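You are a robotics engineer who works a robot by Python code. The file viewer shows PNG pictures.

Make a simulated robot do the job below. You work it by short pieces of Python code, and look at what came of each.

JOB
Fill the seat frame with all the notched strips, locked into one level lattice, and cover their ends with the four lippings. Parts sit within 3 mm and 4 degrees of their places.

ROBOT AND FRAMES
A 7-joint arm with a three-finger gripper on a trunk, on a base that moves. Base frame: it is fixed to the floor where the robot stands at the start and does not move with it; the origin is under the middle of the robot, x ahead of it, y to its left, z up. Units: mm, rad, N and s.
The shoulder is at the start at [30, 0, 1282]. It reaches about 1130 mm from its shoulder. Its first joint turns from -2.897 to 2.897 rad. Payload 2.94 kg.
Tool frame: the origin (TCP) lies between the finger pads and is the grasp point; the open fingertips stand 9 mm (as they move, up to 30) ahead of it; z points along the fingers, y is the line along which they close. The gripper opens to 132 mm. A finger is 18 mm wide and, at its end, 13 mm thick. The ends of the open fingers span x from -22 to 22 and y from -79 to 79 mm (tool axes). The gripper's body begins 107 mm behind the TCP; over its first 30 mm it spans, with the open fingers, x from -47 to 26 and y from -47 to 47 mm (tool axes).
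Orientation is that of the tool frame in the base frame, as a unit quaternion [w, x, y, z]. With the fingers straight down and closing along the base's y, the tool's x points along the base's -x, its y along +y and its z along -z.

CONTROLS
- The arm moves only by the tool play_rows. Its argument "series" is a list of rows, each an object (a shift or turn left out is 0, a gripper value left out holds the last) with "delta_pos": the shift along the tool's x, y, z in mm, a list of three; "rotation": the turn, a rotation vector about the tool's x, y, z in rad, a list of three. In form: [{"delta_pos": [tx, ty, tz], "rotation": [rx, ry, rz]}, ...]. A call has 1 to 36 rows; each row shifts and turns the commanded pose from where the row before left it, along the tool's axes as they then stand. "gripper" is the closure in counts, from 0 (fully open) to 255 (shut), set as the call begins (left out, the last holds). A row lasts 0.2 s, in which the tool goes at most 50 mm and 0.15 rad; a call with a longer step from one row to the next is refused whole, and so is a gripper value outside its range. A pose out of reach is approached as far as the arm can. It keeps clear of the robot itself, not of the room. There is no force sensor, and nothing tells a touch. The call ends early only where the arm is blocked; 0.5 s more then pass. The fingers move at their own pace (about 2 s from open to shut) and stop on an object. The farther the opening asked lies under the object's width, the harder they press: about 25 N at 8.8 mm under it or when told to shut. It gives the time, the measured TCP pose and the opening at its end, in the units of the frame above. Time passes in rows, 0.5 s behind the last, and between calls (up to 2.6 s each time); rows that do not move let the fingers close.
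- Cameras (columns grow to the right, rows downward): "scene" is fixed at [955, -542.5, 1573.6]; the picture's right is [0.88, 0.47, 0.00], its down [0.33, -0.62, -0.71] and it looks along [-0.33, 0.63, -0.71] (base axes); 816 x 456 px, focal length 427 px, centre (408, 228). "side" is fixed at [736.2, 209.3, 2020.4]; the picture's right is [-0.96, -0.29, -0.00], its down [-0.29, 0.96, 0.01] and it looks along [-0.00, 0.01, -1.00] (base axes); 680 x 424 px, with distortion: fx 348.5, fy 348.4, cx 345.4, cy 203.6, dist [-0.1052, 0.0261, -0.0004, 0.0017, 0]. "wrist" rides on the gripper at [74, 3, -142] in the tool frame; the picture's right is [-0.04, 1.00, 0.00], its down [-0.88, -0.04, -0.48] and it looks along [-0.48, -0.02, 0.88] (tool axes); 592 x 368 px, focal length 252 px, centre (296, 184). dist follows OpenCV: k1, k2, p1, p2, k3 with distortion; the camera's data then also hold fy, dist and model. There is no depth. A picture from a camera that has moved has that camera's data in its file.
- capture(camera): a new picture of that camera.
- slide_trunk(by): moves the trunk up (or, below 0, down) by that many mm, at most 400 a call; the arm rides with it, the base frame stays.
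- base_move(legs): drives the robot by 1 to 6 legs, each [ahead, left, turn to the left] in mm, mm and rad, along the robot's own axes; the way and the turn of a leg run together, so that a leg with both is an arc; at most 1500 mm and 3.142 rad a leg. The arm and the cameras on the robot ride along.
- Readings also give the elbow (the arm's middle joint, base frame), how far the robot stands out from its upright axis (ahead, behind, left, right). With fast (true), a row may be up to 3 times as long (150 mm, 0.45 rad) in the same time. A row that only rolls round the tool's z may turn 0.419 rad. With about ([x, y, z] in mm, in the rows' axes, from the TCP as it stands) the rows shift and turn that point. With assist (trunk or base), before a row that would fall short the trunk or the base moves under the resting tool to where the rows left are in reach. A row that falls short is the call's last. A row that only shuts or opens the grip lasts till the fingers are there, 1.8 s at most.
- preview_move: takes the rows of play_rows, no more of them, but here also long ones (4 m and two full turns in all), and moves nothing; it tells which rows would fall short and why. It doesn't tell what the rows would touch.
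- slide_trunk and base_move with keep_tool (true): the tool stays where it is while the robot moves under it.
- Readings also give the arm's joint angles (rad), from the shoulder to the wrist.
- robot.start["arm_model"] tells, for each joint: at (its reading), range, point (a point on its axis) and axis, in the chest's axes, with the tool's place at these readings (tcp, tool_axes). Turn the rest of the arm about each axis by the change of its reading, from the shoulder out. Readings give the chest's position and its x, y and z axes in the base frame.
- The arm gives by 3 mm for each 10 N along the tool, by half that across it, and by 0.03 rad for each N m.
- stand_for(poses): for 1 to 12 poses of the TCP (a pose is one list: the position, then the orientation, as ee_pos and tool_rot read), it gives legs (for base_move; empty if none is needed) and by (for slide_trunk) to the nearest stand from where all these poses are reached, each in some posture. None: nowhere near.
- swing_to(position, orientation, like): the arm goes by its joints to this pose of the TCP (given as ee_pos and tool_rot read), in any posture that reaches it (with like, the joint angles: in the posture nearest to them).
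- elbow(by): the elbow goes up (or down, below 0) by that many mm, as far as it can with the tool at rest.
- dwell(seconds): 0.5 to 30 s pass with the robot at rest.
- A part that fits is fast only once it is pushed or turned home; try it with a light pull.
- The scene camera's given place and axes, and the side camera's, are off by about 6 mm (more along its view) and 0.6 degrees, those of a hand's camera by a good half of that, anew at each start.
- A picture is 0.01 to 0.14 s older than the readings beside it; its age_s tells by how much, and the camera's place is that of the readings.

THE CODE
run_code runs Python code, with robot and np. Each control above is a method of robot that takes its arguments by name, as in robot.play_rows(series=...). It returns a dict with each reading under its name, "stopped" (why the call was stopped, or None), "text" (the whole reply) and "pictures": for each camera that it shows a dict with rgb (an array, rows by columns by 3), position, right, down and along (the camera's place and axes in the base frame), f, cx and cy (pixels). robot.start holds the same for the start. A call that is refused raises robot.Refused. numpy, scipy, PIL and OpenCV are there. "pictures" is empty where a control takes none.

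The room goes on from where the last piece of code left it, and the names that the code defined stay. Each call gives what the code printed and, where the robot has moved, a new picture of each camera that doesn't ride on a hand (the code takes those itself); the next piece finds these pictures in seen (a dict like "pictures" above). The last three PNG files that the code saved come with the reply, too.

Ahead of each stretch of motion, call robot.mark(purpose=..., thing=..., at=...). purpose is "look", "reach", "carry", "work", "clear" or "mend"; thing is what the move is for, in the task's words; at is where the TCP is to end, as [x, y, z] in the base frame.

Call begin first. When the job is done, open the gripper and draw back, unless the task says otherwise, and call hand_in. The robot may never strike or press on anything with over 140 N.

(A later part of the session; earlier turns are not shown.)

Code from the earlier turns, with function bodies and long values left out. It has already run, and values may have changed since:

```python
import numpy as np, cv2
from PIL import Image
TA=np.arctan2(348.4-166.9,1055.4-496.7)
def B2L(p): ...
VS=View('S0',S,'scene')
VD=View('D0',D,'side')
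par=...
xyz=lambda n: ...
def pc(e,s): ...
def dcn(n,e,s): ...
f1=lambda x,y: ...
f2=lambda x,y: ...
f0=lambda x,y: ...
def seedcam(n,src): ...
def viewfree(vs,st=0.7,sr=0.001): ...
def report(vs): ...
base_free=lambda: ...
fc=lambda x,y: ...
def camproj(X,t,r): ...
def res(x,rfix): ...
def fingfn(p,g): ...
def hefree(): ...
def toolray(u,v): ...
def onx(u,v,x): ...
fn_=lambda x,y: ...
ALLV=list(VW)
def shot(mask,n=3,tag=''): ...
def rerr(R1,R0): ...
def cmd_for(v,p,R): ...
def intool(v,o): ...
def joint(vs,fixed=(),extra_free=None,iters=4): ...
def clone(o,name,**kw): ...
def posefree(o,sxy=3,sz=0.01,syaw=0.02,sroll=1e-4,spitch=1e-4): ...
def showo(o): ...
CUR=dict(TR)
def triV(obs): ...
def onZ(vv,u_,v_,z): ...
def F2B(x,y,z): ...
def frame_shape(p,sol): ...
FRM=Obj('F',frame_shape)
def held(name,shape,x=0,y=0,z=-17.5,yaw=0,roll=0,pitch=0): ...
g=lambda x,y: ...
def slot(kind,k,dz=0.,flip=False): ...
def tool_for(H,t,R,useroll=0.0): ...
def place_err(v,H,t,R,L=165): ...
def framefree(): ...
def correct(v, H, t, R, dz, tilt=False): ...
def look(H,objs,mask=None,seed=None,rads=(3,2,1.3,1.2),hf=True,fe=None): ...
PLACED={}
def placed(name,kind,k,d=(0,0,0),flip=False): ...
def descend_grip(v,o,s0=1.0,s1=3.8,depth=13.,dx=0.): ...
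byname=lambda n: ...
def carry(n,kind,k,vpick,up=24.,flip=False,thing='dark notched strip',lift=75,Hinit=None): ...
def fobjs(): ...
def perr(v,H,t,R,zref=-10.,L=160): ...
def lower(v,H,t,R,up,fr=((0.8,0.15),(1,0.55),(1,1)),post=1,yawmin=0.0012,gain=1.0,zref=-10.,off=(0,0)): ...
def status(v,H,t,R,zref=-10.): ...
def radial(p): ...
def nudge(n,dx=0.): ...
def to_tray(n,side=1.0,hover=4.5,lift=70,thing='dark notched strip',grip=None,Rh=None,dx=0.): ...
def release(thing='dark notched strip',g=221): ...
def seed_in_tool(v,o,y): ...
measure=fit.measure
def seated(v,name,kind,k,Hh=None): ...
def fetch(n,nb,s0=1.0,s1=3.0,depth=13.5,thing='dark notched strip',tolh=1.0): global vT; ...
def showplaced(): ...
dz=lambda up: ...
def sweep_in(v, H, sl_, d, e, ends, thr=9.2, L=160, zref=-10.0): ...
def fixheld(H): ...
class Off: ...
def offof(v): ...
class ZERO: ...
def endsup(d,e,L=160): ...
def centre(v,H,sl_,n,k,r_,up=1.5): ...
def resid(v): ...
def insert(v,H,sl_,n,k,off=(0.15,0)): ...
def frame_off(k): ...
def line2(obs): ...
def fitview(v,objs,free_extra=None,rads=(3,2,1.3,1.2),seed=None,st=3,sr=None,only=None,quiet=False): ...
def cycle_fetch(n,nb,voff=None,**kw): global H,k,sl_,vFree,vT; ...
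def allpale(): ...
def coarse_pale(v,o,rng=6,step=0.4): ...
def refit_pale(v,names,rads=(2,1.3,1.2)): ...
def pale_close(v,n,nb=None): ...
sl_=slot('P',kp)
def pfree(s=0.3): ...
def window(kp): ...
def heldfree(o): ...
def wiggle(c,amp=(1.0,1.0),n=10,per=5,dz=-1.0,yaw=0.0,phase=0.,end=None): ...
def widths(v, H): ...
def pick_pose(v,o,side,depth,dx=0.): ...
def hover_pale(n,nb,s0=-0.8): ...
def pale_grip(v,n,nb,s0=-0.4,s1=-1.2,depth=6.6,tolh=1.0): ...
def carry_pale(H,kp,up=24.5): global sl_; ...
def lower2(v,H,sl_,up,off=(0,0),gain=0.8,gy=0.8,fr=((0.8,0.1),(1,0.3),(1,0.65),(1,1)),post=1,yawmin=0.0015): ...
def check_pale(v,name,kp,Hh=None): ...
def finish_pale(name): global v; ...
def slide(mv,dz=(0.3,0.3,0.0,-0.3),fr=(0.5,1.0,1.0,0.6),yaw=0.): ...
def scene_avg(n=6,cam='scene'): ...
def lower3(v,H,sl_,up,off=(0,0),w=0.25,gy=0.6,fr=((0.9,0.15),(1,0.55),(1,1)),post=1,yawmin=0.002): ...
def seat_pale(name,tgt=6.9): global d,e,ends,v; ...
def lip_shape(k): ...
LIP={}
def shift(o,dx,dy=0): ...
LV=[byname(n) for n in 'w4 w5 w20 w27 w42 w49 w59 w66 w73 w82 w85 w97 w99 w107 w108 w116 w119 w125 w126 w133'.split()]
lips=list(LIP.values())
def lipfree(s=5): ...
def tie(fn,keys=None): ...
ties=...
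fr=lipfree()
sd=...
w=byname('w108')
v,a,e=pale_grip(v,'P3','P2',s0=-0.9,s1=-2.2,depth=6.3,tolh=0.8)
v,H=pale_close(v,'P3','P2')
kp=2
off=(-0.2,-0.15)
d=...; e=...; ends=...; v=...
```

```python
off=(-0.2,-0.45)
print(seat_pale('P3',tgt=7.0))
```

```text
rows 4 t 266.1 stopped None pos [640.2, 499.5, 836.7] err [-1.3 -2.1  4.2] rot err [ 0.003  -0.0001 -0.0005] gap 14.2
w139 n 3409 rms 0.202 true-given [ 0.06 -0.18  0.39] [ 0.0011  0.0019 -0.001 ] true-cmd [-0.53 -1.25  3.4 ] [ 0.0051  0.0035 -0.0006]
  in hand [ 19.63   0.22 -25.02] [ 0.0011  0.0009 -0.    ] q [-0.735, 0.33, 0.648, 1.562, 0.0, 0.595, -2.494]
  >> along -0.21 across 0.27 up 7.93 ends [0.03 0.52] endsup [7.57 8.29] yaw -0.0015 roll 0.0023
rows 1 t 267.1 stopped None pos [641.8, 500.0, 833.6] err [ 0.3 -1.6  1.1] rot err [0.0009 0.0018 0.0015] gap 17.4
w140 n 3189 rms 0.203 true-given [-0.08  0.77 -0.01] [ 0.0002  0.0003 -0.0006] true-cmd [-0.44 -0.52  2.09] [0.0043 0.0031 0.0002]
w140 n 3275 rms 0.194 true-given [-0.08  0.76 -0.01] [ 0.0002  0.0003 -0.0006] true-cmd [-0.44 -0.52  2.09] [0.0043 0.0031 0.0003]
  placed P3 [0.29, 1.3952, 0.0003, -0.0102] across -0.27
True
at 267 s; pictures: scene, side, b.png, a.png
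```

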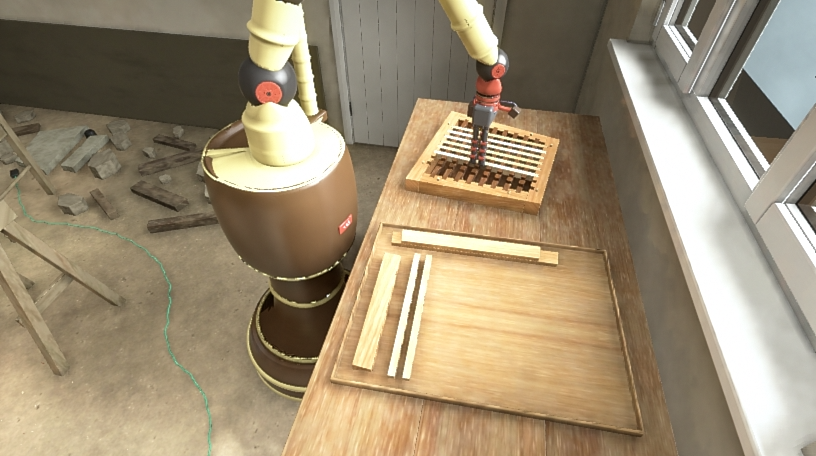

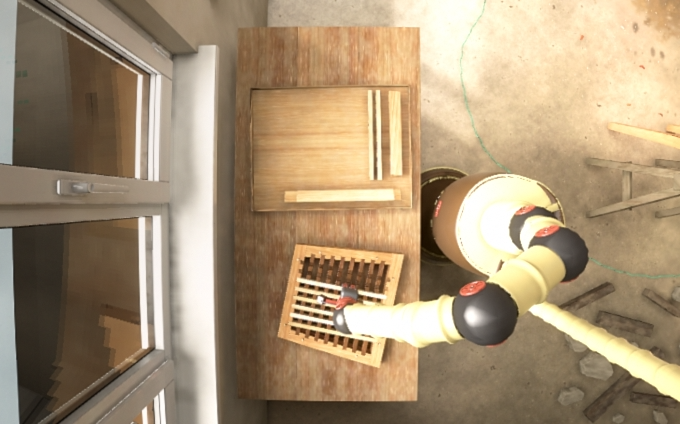

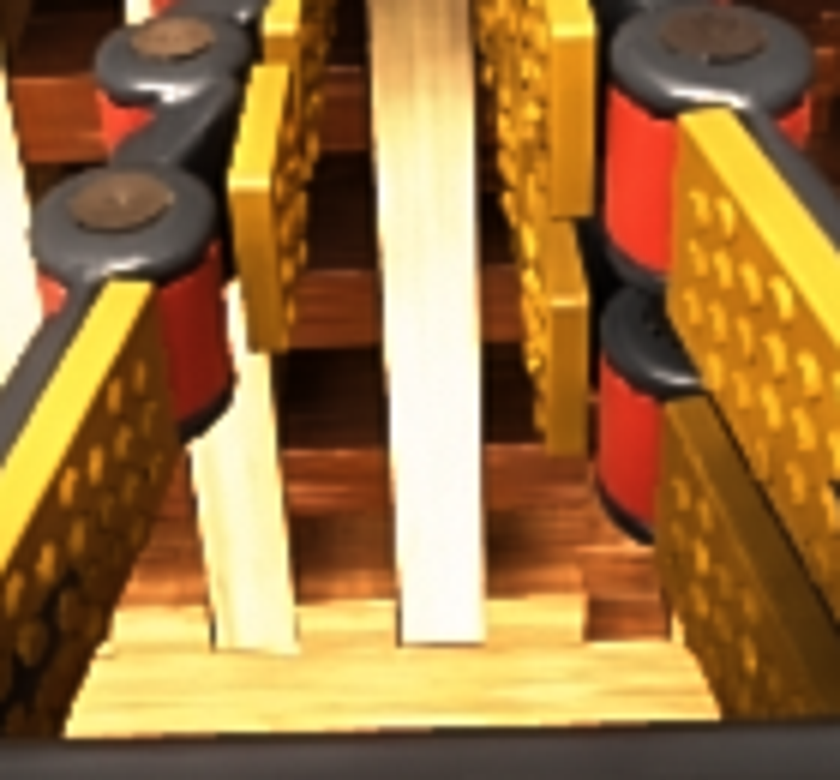

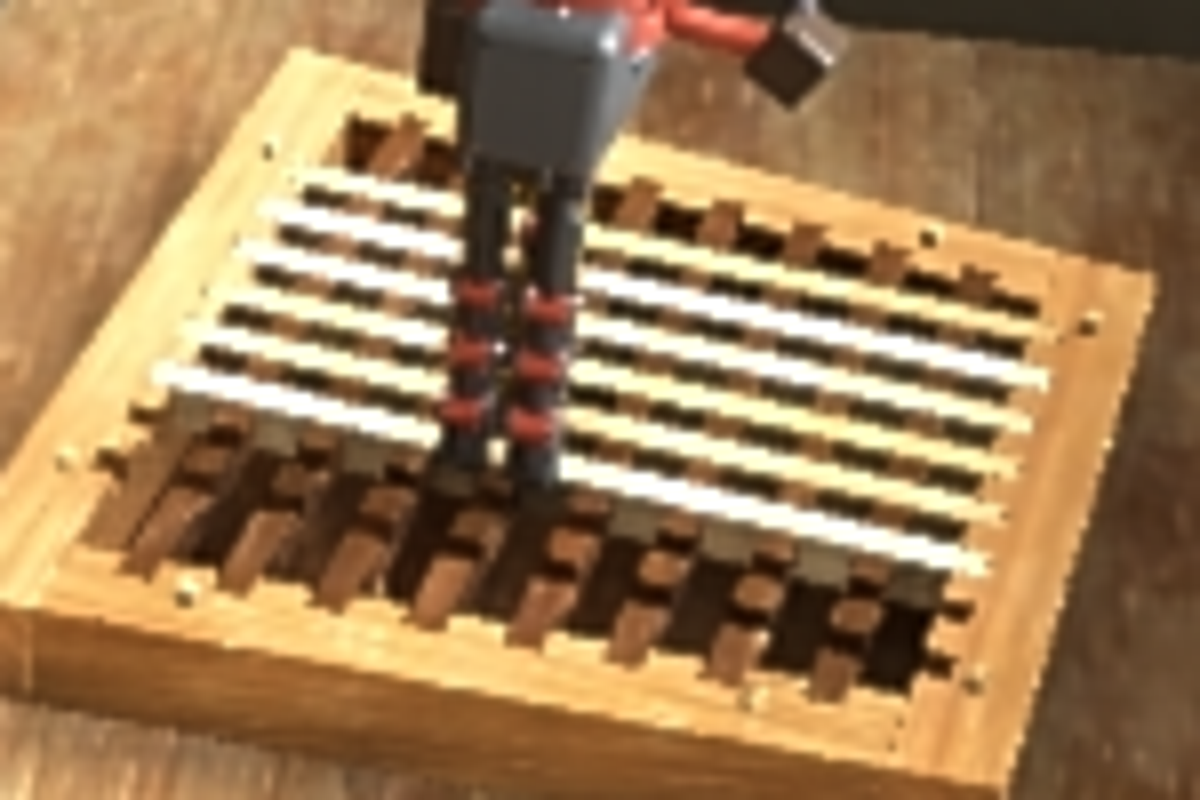

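```python
vT=Off((-0.3,-0.5,1.3),(0.002,0,0))
v=hover_pale('P2','P1',s0=-0.6)
v,a,e=pale_grip(v,'P2','P1',s0=-0.6,s1=-1.5,depth=6.3,tolh=1.1)
assert a[2]>-26.6 and abs(a[1])<1.9
v,H=pale_close(v,'P2','P1'); CUR.pop('P2'); kp=1
vF=Off((-0.6,-0.9,1.3),(0.004,0.002,0.0))
v,d,e,ends=carry_pale(H,kp)
overlay(par,v,fobjs()+[H],'a.png',s=2)
off=(-0.2,-0.15); TYP=np.array([-0.5,-1.2,1.8])
if abs(d[0])<2.5 and np.abs(ends).max()<3.5:
    lower3(v,H,sl_,11.8,off=off,gy=0.55)
    v=look(H,fobjs()); d,e,ends=status(v,H,*sl_)
```

```text
rows 20 t 271.8 stopped None pos [716.3, -29.5, 816.6] err [-0.3 -0.6 -2. ] rot err [ 0.0016  0.0028 -0.0052] gap 17.4
w141 n 1230 rms 0.229 true-given [-0.2  -1.86  1.4 ] [-0.0012 -0.0006  0.0017] true-cmd [ 0.52 -2.81  0.34] [ 0.0037 -0.0008 -0.0009]
w141 n 1217 rms 0.210 true-given [-0.2  -1.89  1.43] [-0.0015 -0.0007  0.0021] true-cmd [ 0.53 -2.84  0.36] [ 0.0034 -0.0009 -0.0006]
  hover [ 17.5   -0.68 -34.54] [ 0.0014 -0.001  -0.0013]
  gap to neighbour 15.1
rows 3 t 272.8 stopped None pos [715.4, -28.5, 808.5] err [-1.2 -2.3 -0.5] rot err [ 0.0043  0.0032 -0.0007] gap 17.4
w142 n 1275 rms 0.283 true-given [-0.24 -0.15  0.42] [ 0.0006 -0.0009  0.0004] true-cmd [-0.35 -2.49 -0.08] [ 0.0051  0.0003 -0.0003]
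w142 n 1267 rms 0.230 true-given [ 0.14 -0.14  0.96] [-0.0012 -0.0009  0.0004] true-cmd [ 0.02 -2.47  0.45] [ 0.0032  0.0003 -0.0003]
  astride [ 20.69  -0.67 -25.06] [ 0.0007 -0.0013 -0.0001]
rows 1 t 273.8 stopped None pos [715.6, -28.3, 808.7] err [-1.  -2.1 -0.3] rot err [ 0.0043  0.0032 -0.0024] gap 14.1
w143 n 1317 rms 0.224 true-given [ 0.02 -0.03  1.06] [-0.0013 -0.0016  0.0006] true-cmd [ 0.13 -2.12  0.78] [ 0.0034  0.0003 -0.0005]
  gripped [ 21.3    0.31 -25.39] [ 0.0016 -0.0015 -0.0001]
rows 21 t 278.8 stopped None pos [643.6, 466.8, 850.5] err [ 0.3 -2.1 -1. ] rot err [ 0.0001  0.0024 -0.001 ] gap 14.1
w144 n 3004 rms 0.187 true-given [-0.52  1.12  0.25] [0.0016 0.0008 0.0001] true-cmd [ 0.6  -1.95  0.14] [ 0.0045 -0.0003 -0.    ]
  in hand [ 21.3    0.23 -25.38] [ 0.0014 -0.0015  0.    ] q [-0.686, 0.265, 0.654, 1.623, -0.003, 0.595, -2.543]
  >> along 1.18 across -1.24 up 23.39 ends [-1.27 -1.21] endsup [23.77 23.01] yaw -0.0002 roll 0.0003
  dp [ -0.65   0.38 -12.84]
rows 4 t 279.8 stopped None pos [642.5, 467.1, 838.3] err [-0.1 -2.2 -0.4] rot err [ 0.0001  0.0024 -0.001 ] gap 14.1
w145 n 3215 rms 0.200 true-given [0.38 0.21 0.75] [0.0013 0.0019 0.0001] true-cmd [ 0.81 -1.72  0.58] [0.005  0.0011 0.0013]
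  in hand [ 21.3    0.24 -25.39] [ 0.0019 -0.0015  0.    ] q [-0.686, 0.283, 0.665, 1.618, -0.002, 0.571, -2.543]
  >> along 0.75 across -0.52 up 10.97 ends [-0.26 -0.78] endsup [11.13 10.81] yaw 0.0016 roll 0.0009
at 280 s; pictures: scene, side, a.png
```

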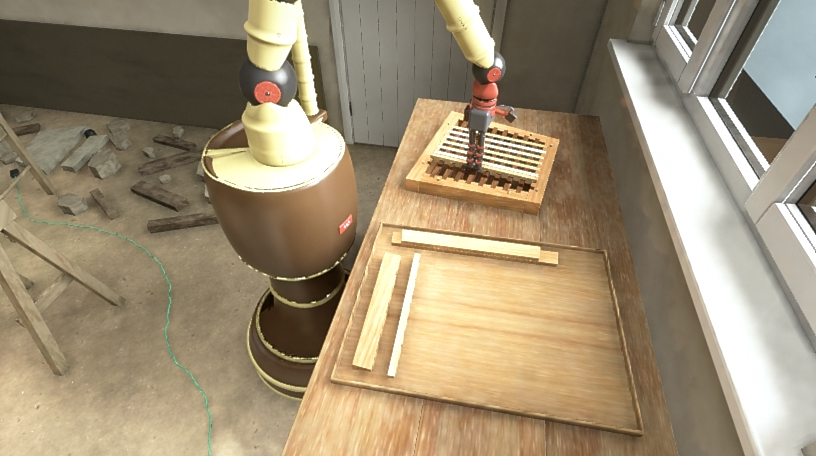

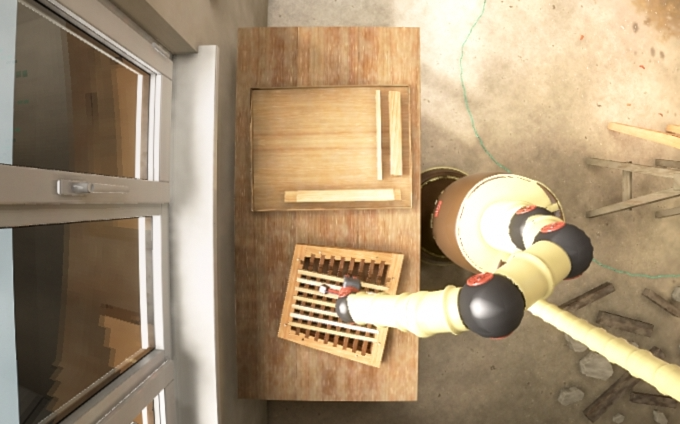

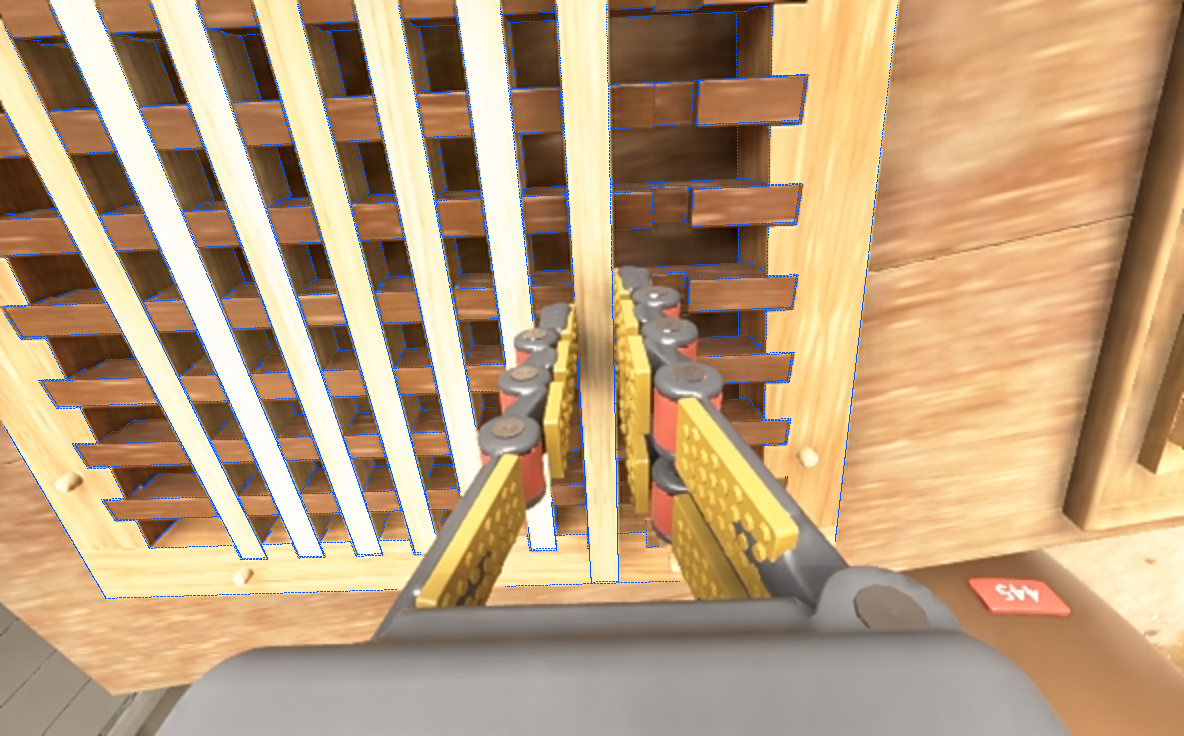

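```python
off=(-0.25,-0.2)
print(seat_pale('P2',tgt=6.3))
```

```text
rows 4 t 280.7 stopped None pos [640.2, 469.1, 834.1] err [-1.5 -0.4  0.1] rot err [ 0.0001  0.0024 -0.0002] gap 14.1
w146 n 3208 rms 0.198 true-given [-0.18  0.47 -0.36] [ 0.0017  0.0018 -0.0014] true-cmd [ 0.67 -1.23  1.91] [0.0031 0.0017 0.0013]
  in hand [ 21.3    0.24 -25.39] [ 0.0026 -0.0015  0.    ] q [-0.689, 0.291, 0.665, 1.611, -0.003, 0.571, -2.536]
  >> along -0.27 across 0.20 up 7.61 ends [ 0.43 -0.04] endsup [7.65 7.58] yaw 0.0015 roll -0.0009
rows 1 t 281.7 stopped None pos [641.9, 468.9, 833.6] err [ 0.2 -0.6 -0.4] rot err [-0.0019  0.0023  0.0018] gap 17.1
w147 n 2976 rms 0.198 true-given [ 0.42 -0.37 -0.02] [-0.0001  0.0015 -0.0011] true-cmd [ 0.65 -0.87  0.66] [0.0023 0.003  0.0007]
w147 n 3064 rms 0.187 true-given [ 0.43 -0.38 -0.02] [-0.0001  0.0015 -0.0011] true-cmd [ 0.66 -0.87  0.66] [0.0023 0.003  0.0008]
  placed P2 [0.0906, 1.4331, 0.0003, -0.0017] across -0.27
True
at 282 s; pictures: scene, side, b.png, a.png
```

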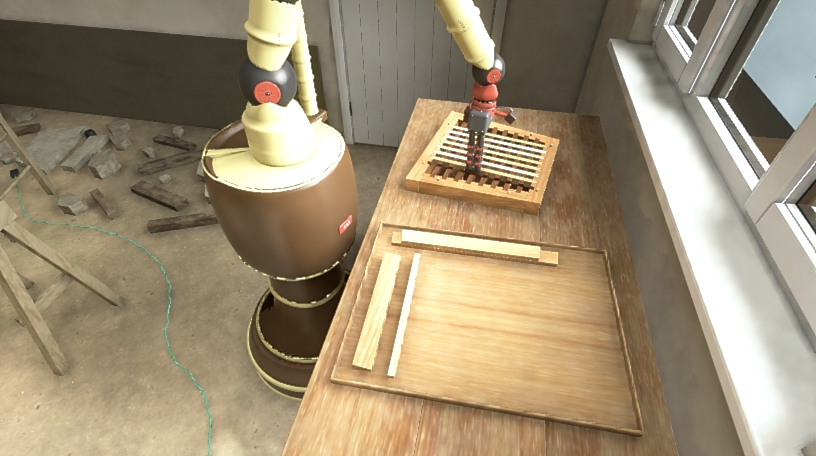

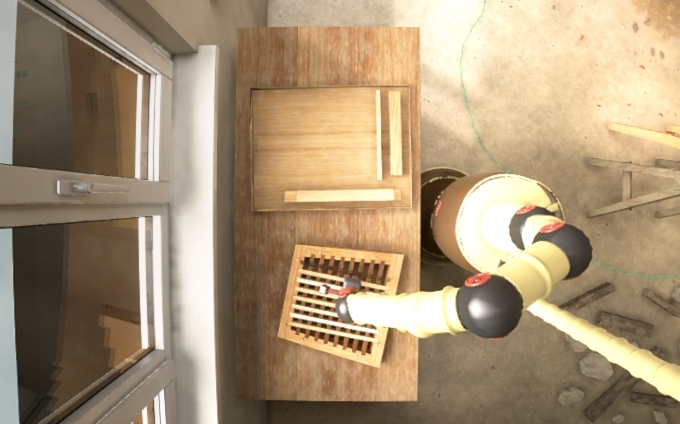

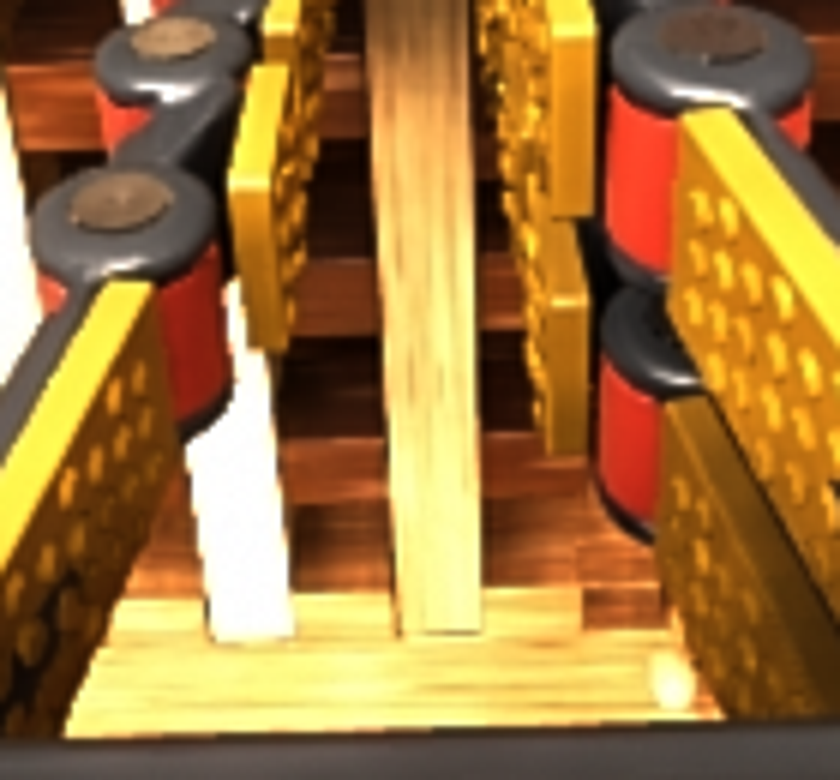

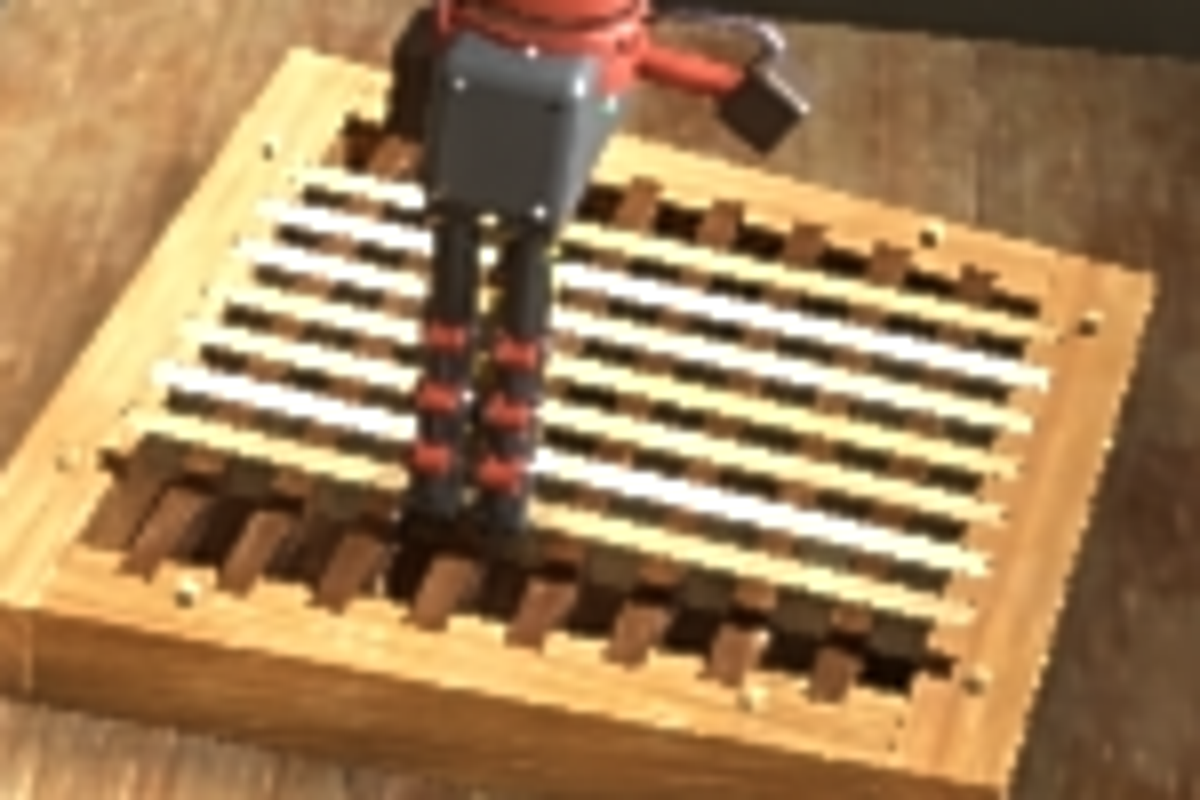

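```python
vT=Off((0.0,-1.7,0.6),(0.003,0,0))
v=hover_pale('P1',None,s0=0.0)
v,a,e=pale_grip(v,'P1',None,s0=0.0,s1=0.0,depth=6.3,tolh=1.1)
assert a[2]>-26.6 and abs(a[1])<1.9
v,H=pale_close(v,'P1',None); CUR.pop('P1'); kp=0
vF=Off((0.2,-1.4,0.8),(0.004,0.001,0.0))
v,d,e,ends=carry_pale(H,kp)
overlay(par,v,fobjs()+[H],'a.png',s=2)
off=(-0.2,-0.15); TYP=np.array([0.3,-1.5,1.2])
if abs(d[0])<2.5 and np.abs(ends).max()<3.5:
    lower3(v,H,sl_,11.8,off=off,gy=0.55)
    v=look(H,fobjs()); d,e,ends=status(v,H,*sl_)
```

```text
rows 20 t 286.5 stopped None pos [688.2, -37.8, 817.0] err [ 0.1 -1.1 -2.3] rot err [0.0058 0.0005 0.0023] gap 17.1
w148 n 852 rms 0.216 true-given [ 0.78 -0.67  1.38] [-0.0014 -0.001   0.0001] true-cmd [ 1.04 -2.96  0.02] [ 0.0033 -0.0015  0.0039]
w148 n 849 rms 0.218 true-given [ 0.74 -0.84  1.28] [-0.001  -0.0011  0.0006] true-cmd [ 1.01 -3.13 -0.08] [ 0.0036 -0.0016  0.0045]
  hover [ 18.34  -0.74 -34.82] [-0.0033 -0.0001 -0.0017]
rows 3 t 287.5 stopped None pos [686.5, -35.6, 808.1] err [-0.5 -0.3 -1.3] rot err [0.0058 0.0005 0.0023] gap 17.1
w149 n 861 rms 0.210 true-given [1.99 0.08 1.15] [-0.0001 -0.0016  0.0004] true-cmd [ 0.02 -1.88  0.79] [ 0.0039 -0.0012  0.0046]
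w149 n 859 rms 0.208 true-given [2.03 0.04 1.22] [-0.0005 -0.0018  0.0006] true-cmd [ 0.06 -1.92  0.86] [ 0.0035 -0.0014  0.0047]
  astride [ 21.49   0.45 -25.94] [-0.0033 -0.0001 -0.0015]
rows 1 t 288.5 stopped None pos [686.8, -35.3, 808.0] err [-0.2 -0.  -1.4] rot err [0.007  0.0021 0.0023] gap 14.2
w150 n 919 rms 0.214 true-given [-0.05 -0.22  1.49] [-0.0005 -0.0016  0.0011] true-cmd [ 0.13 -1.87  0.08] [ 0.0042 -0.0003  0.0041]
  gripped [ 21.05   0.26 -25.14] [-0.0001 -0.001  -0.0007]
rows 21 t 293.6 stopped None pos [644.7, 434.3, 851.3] err [-1.2 -3.3 -0.4] rot err [-0.0001  0.0038  0.0014] gap 14.2
w151 n 2853 rms 0.182 true-given [1.45 0.43 0.23] [ 0.0009  0.0001 -0.0013] true-cmd [ 1.12 -2.62  0.17] [0.0041 0.004  0.0001]
  in hand [ 21.05   0.16 -25.14] [ 0.0005 -0.0011  0.    ] q [-0.635, 0.232, 0.665, 1.669, 0.0, 0.576, -2.597]
  >> along 0.69 across -1.38 up 23.81 ends [-1.26 -1.5 ] endsup [23.35 24.28] yaw 0.0008 roll 0.0004
  dp [ -0.39   0.3  -12.78]
rows 4 t 294.5 stopped None pos [643.9, 436.0, 838.0] err [-1.6 -1.9 -1. ] rot err [-0.0002  0.0058  0.0014] gap 14.2
w152 n 3027 rms 0.181 true-given [-0.54 -0.55  0.23] [0.0013 0.0016 0.0005] true-cmd [-0.02 -1.9   0.62] [0.0027 0.0049 0.0012]
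  in hand [ 21.05   0.18 -25.14] [ 0.0009 -0.001   0.    ] q [-0.637, 0.251, 0.675, 1.66, -0.002, 0.555, -2.595]
  >> along -0.77 across -0.22 up 11.46 ends [ 0.12 -0.56] endsup [10.82 12.1 ] yaw 0.0021 roll -0.0009
at 294 s; pictures: scene, side, a.png
```

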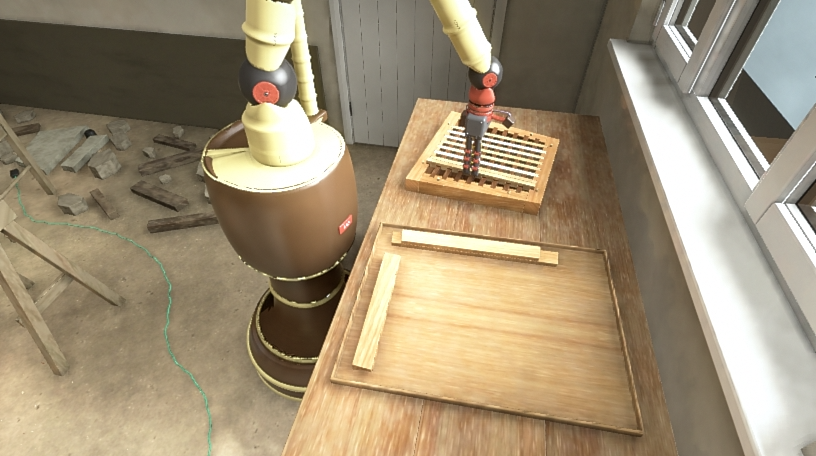

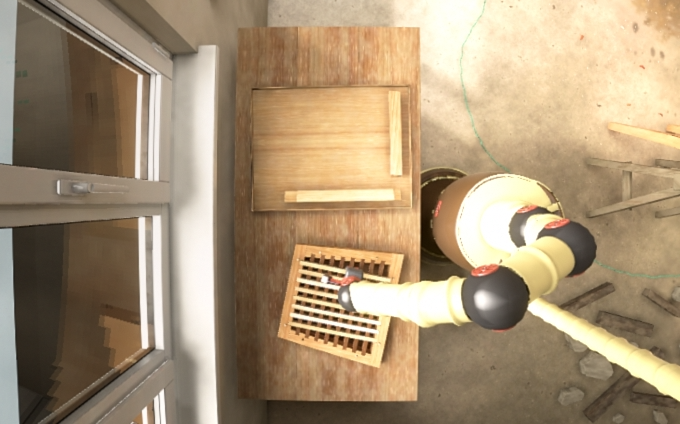

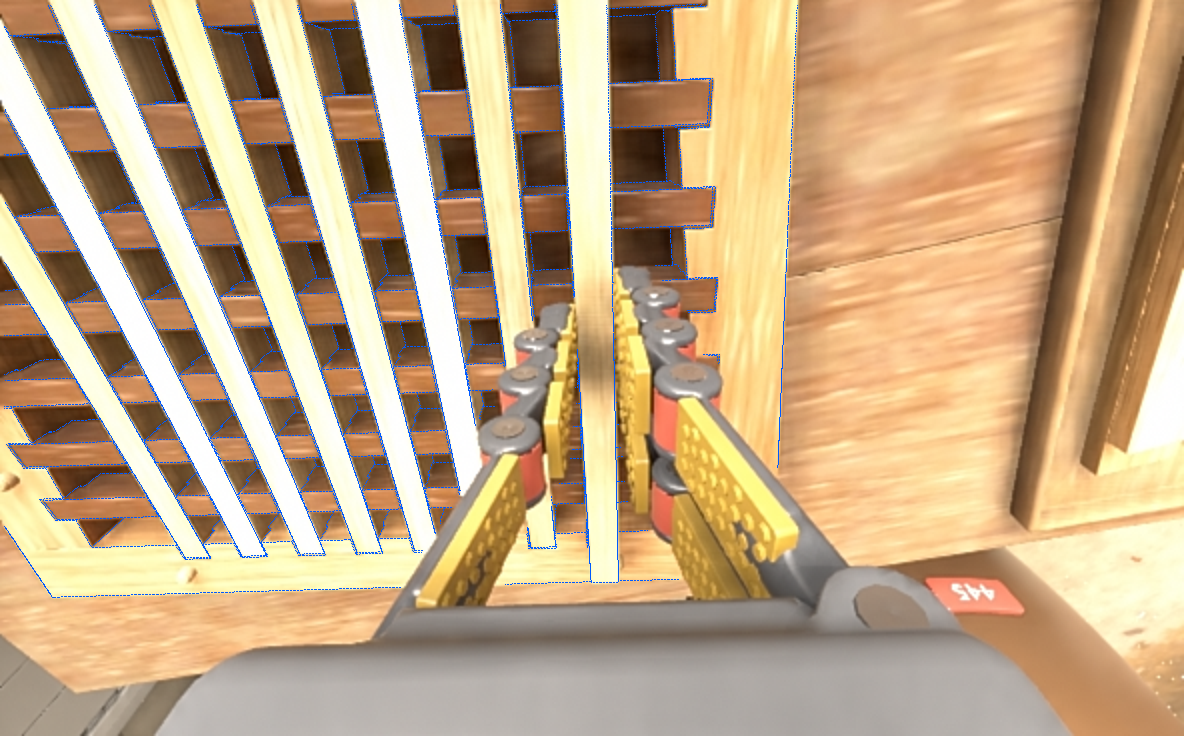

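```python
off=(-0.2,-0.25)
print(seat_pale('P1',tgt=6.3))
```

```text
rows 4 t 295.3 stopped None pos [644.4, 437.0, 833.2] err [-1.6 -0.9 -0.6] rot err [ 0.0004 -0.0062  0.0005] gap 14.2
w153 n 2752 rms 0.204 true-given [ 1.07 -0.78  0.02] [ 0.0011 -0.0068 -0.0029] true-cmd [-1.16 -1.98  0.29] [ 0.0045 -0.0045  0.0003]
  in hand [ 21.05   0.17 -25.14] [ 0.0005 -0.0011  0.    ] q [-0.639, 0.257, 0.682, 1.66, -0.009, 0.536, -2.585]
  >> along -1.06 across -0.24 up 6.16 ends [-0.26 -0.21] endsup [7.05 5.27] yaw -0.0002 roll -0.0001
rows 1 t 296.2 stopped None pos [644.6, 437.5, 833.5] err [-1.4 -0.4 -0.3] rot err [ 0.0041 -0.      0.0024] gap 17.1
w154 n 2737 rms 0.182 true-given [ 0.33 -1.    0.48] [-0.0005  0.002  -0.0015] true-cmd [-0.65 -1.41  0.64] [ 0.0066 -0.0011  0.0024]
w154 n 2830 rms 0.172 true-given [ 0.32 -1.01  0.47] [-0.0004  0.0019 -0.0016] true-cmd [-0.66 -1.42  0.62] [ 0.0068 -0.0012  0.0024]
  placed P1 [-0.0003, 1.2534, 0.0009, -0.0009] across -0.25
True
at 296 s; pictures: scene, side, b.png, a.png
```

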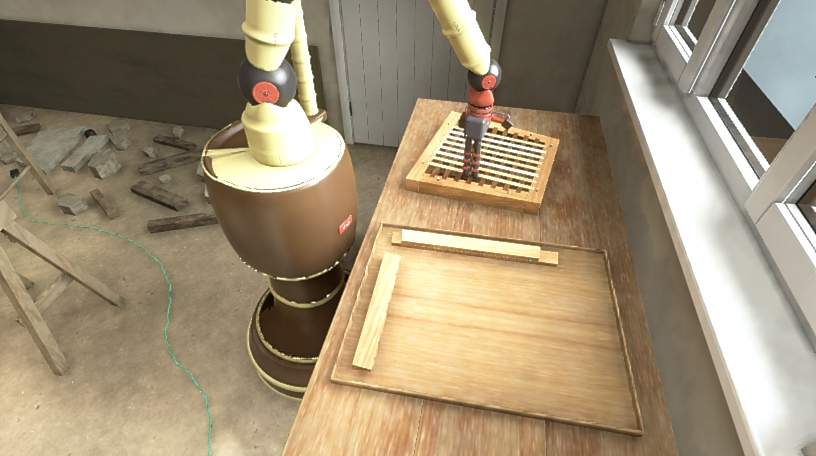

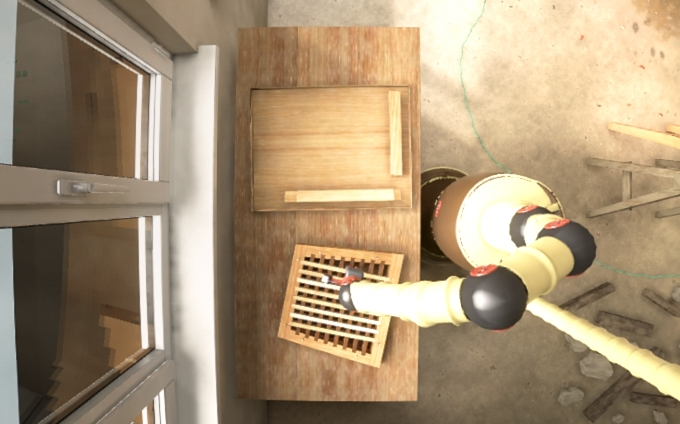

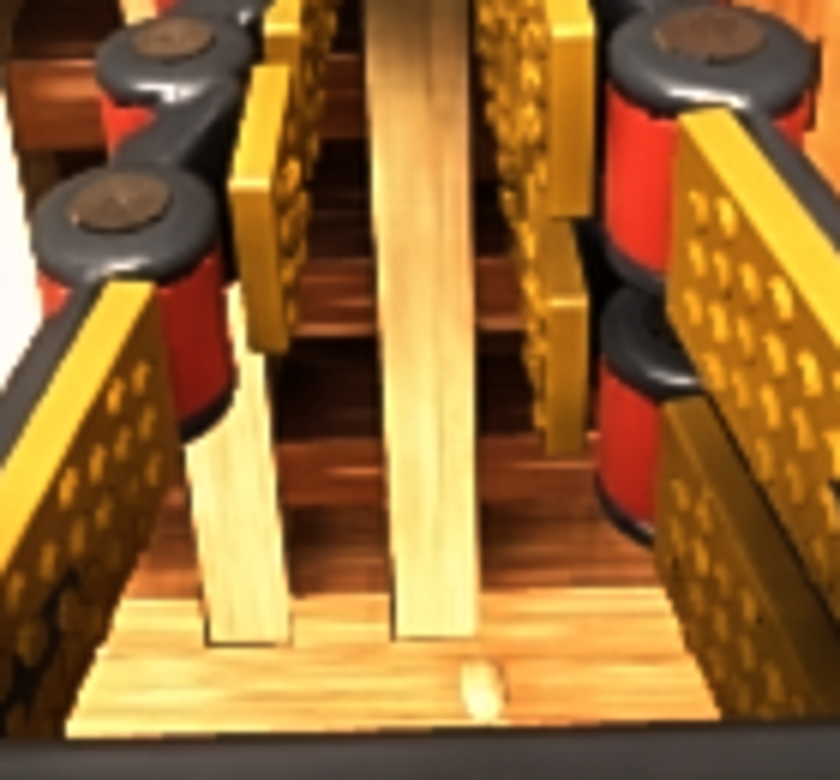

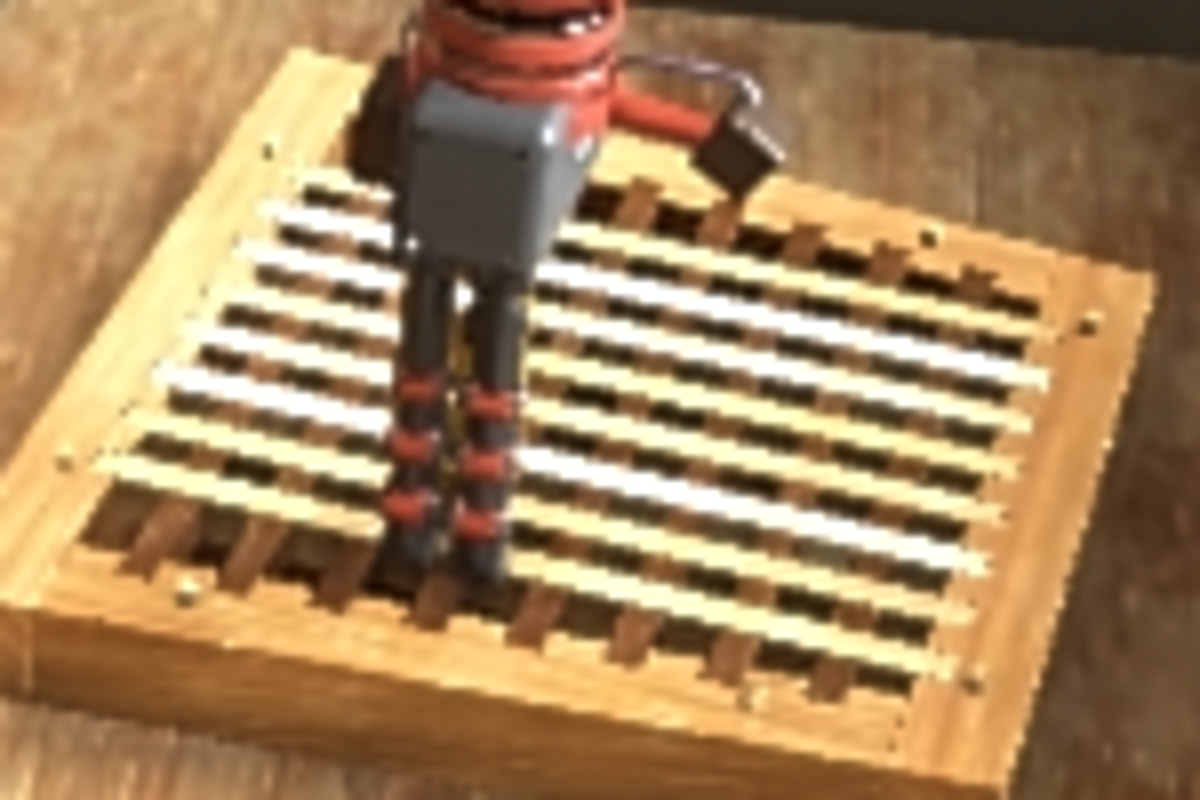

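```python
FV=[byname('w%d'%i) for i in (106,115,124,132,140,147,154)]+[byname('w%d'%i) for i in (111,121,129,138,145,152)]
fr={'pw':(par['pw'],0.2)}
for n_,o in PLACED.items():
    if n_[0]=='P': fr.update({o.name+'.z':(-0.1,2.),o.name+'.pitch':(0,0.01),o.name+'.y':(par[o.name+'.y'],0.3),o.name+'.yaw':(par[o.name+'.yaw'],0.001)})
keep=dict(par)
for rad in (1.5,1.2):
    G=[]
    for w in FV:
        G+=measure(Dflt(par),w,w.objs,rad=rad); fr.update({k:(keep[k],0.5) for k in xyz(w.name+'.t')}); fr.update({k:(keep[k],0.002) for k in xyz(w.name+'.r')})
    sd,k,s=solve(par,G,fr,iters=2); print(k,s,par['pw'])
for n_,o in PLACED.items():
    if n_[0]=='P': print(n_,'z %.2f±%.2f pitch*160 %.2f±%.2f'%(par[o.name+'.z'],sd[o.name+'.z'],160*par[o.name+'.pitch'],160*sd[o.name+'.pitch']))
par.update(keep)
t,R=FRM.pose(Dflt(par))
def pincrops(P,views,name,s=10,h=11):
    ims=[]
    for w in views:
        uv=w.proj(Dflt(par),t+R@P); u,v_=np.round(uv).astype(int)
        C,Rc=w.cam(Dflt(par))
        if h<u<592-h and h<v_<368-h and not w.mask[v_,u]:
            ims.append((np.linalg.norm(C-t-R@P),w,u,v_))
    return sorted(ims,key=lambda a:a[0])
FA=[w for w in ALLV if hasattr(w,'objs') and FRM in w.objs]
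pins0={'F+':(-176,115),'F-':(-176,-115),'B+':(176,115),'B-':(176,-115),'S+f':(-102,186),'S+b':(102,165),'S-f':(-102,-186),'S-b':(102,-165)}
sheet=Image.new('RGB',(6*220,8*160))
for i,(k,P) in enumerate(pins0.items()):
    L=pincrops(np.r_[P,4.],FA,None); print(k,len(L),[(w.name,int(d)) for d,w,_,_ in L[::max(1,len(L)//6)][:6]])
    for j,(d_,w,u,v_) in enumerate(L[::max(1,len(L)//6)][:6]):
        im=(255*(w.img[v_-8:v_+8,u-11:u+11]/255.)**2).astype(np.uint8); sheet.paste(Image.fromarray(im).resize((220,160),Image.BICUBIC),(j*220,i*160))
sheet.save('a.png')
```

```text
41354 0.2213768023913082 13.835584141725485
41732 0.2185191967712933 13.825354507020108
P8 z 0.23±0.03 pitch*160 0.08±0.06
P7 z -0.01±0.03 pitch*160 -0.02±0.05
P6 z 0.15±0.03 pitch*160 0.13±0.07
P5 z 0.18±0.04 pitch*160 0.09±0.08
P4 z 0.05±0.05 pitch*160 0.12±0.08
P3 z 0.27±0.12 pitch*160 0.05±0.27
P2 z 0.21±0.23 pitch*160 -0.24±0.50
P1 z 0.65±0.67 pitch*160 -0.77±0.69
F+ 55 [('w19', 278), ('w131', 289), ('w55', 297), ('w78', 317), ('w102', 329), ('w146', 350)]
F- 17 [('w146', 292), ('w145', 295), ('w144', 303), ('w110', 342), ('w123', 348), ('w121', 352)]
B+ 36 [('w62', 272), ('w80', 295), ('w75', 310), ('w53', 322), ('w14', 343), ('w9', 354)]
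B- 1 [('w7', 348)]
S+f 44 [('w131', 246), ('w128', 260), ('w111', 278), ('w89', 298), ('w103', 315), ('w147', 355)]
S+b 27 [('w44', 304), ('w16', 332), ('w12', 335), ('w71', 350), ('w39', 366), ('w36', 367)]
S-f 30 [('w147', 257), ('w139', 273), ('w106', 290), ('w92', 309), ('w89', 316), ('w114', 331)]
S-b 1 [('w7', 304)]
at 296 s; pictures: a.png
```

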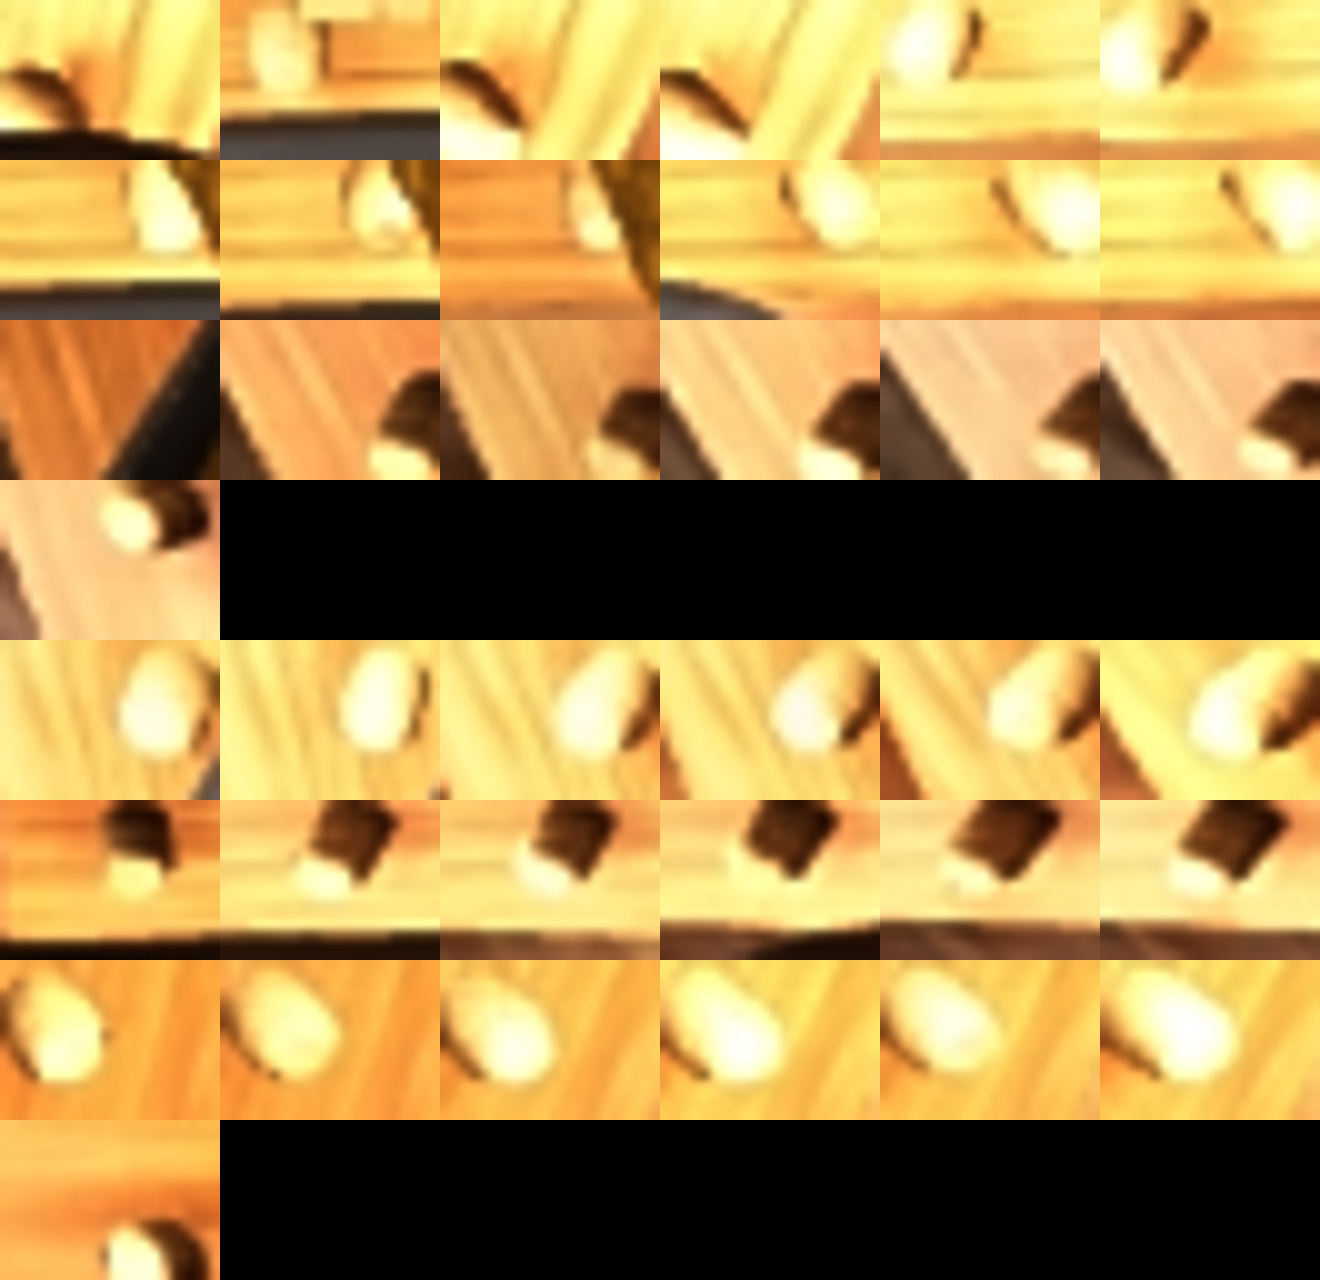

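```python
def pin_shape(p,sol):
    r,h=p['pinr'],p['pinh']; a=np.arange(12)*np.pi/6
    if sol:
        am=a+np.pi/12; N=np.r_[np.c_[np.cos(am),np.sin(am),0*a],[[0,0,1],[0,0,-1]]]; return [(N,np.r_[np.full(12,r*np.cos(np.pi/12)),h,0.5])]
    c=np.c_[r*np.cos(a),r*np.sin(a),0*a]; tp=c+[0,0,h]
    return np.concatenate([np.stack([c,np.roll(c,-1,0)],1),np.stack([tp,np.roll(tp,-1,0)],1)])
par['pinr']=4.0; par['pinh']=8.0
PIN={}
for k,P in {'F+':(-174,117),'F-':(-174,-117),'B+':(172,115),'B-':(172,-115),'S+f':(-104,183),'S+b':(102,161),'S-f':(-104,-183),'S-b':(102,-161)}.items():
    n='pin'+k; PIN[k]=Obj(n,pin_shape,parent=FRM); par.update({n+'.x':float(P[0]),n+'.y':float(P[1]),n+'.z':0.,n+'.yaw':0.,n+'.roll':0.,n+'.pitch':0.})
def pinsheet(name,h=13,s=8):
    sheet=Image.new('RGB',(6*2*h*s,8*2*(h-3)*s)); P_=Dflt(par); sel={}
    for i,(k,o) in enumerate(PIN.items()):
        L=pincrops(np.r_[par[o.name+'.x'],par[o.name+'.y'],4.],FA,None,h=h)
        L=L[::max(1,len(L)//6)][:6]; sel[k]=L
        for j,(d_,w,u,v_) in enumerate(L):
            I=overlay(par,w,[o],None,s=s,roi=(u-h,v_-h+3,u+h,v_+h-3),gamma=2); sheet.paste(I,(j*2*h*s,i*2*(h-3)*s))
    sheet.save(name); return sel
sel=pinsheet('a.png')
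```

```text
at 296 s; pictures: a.png
```

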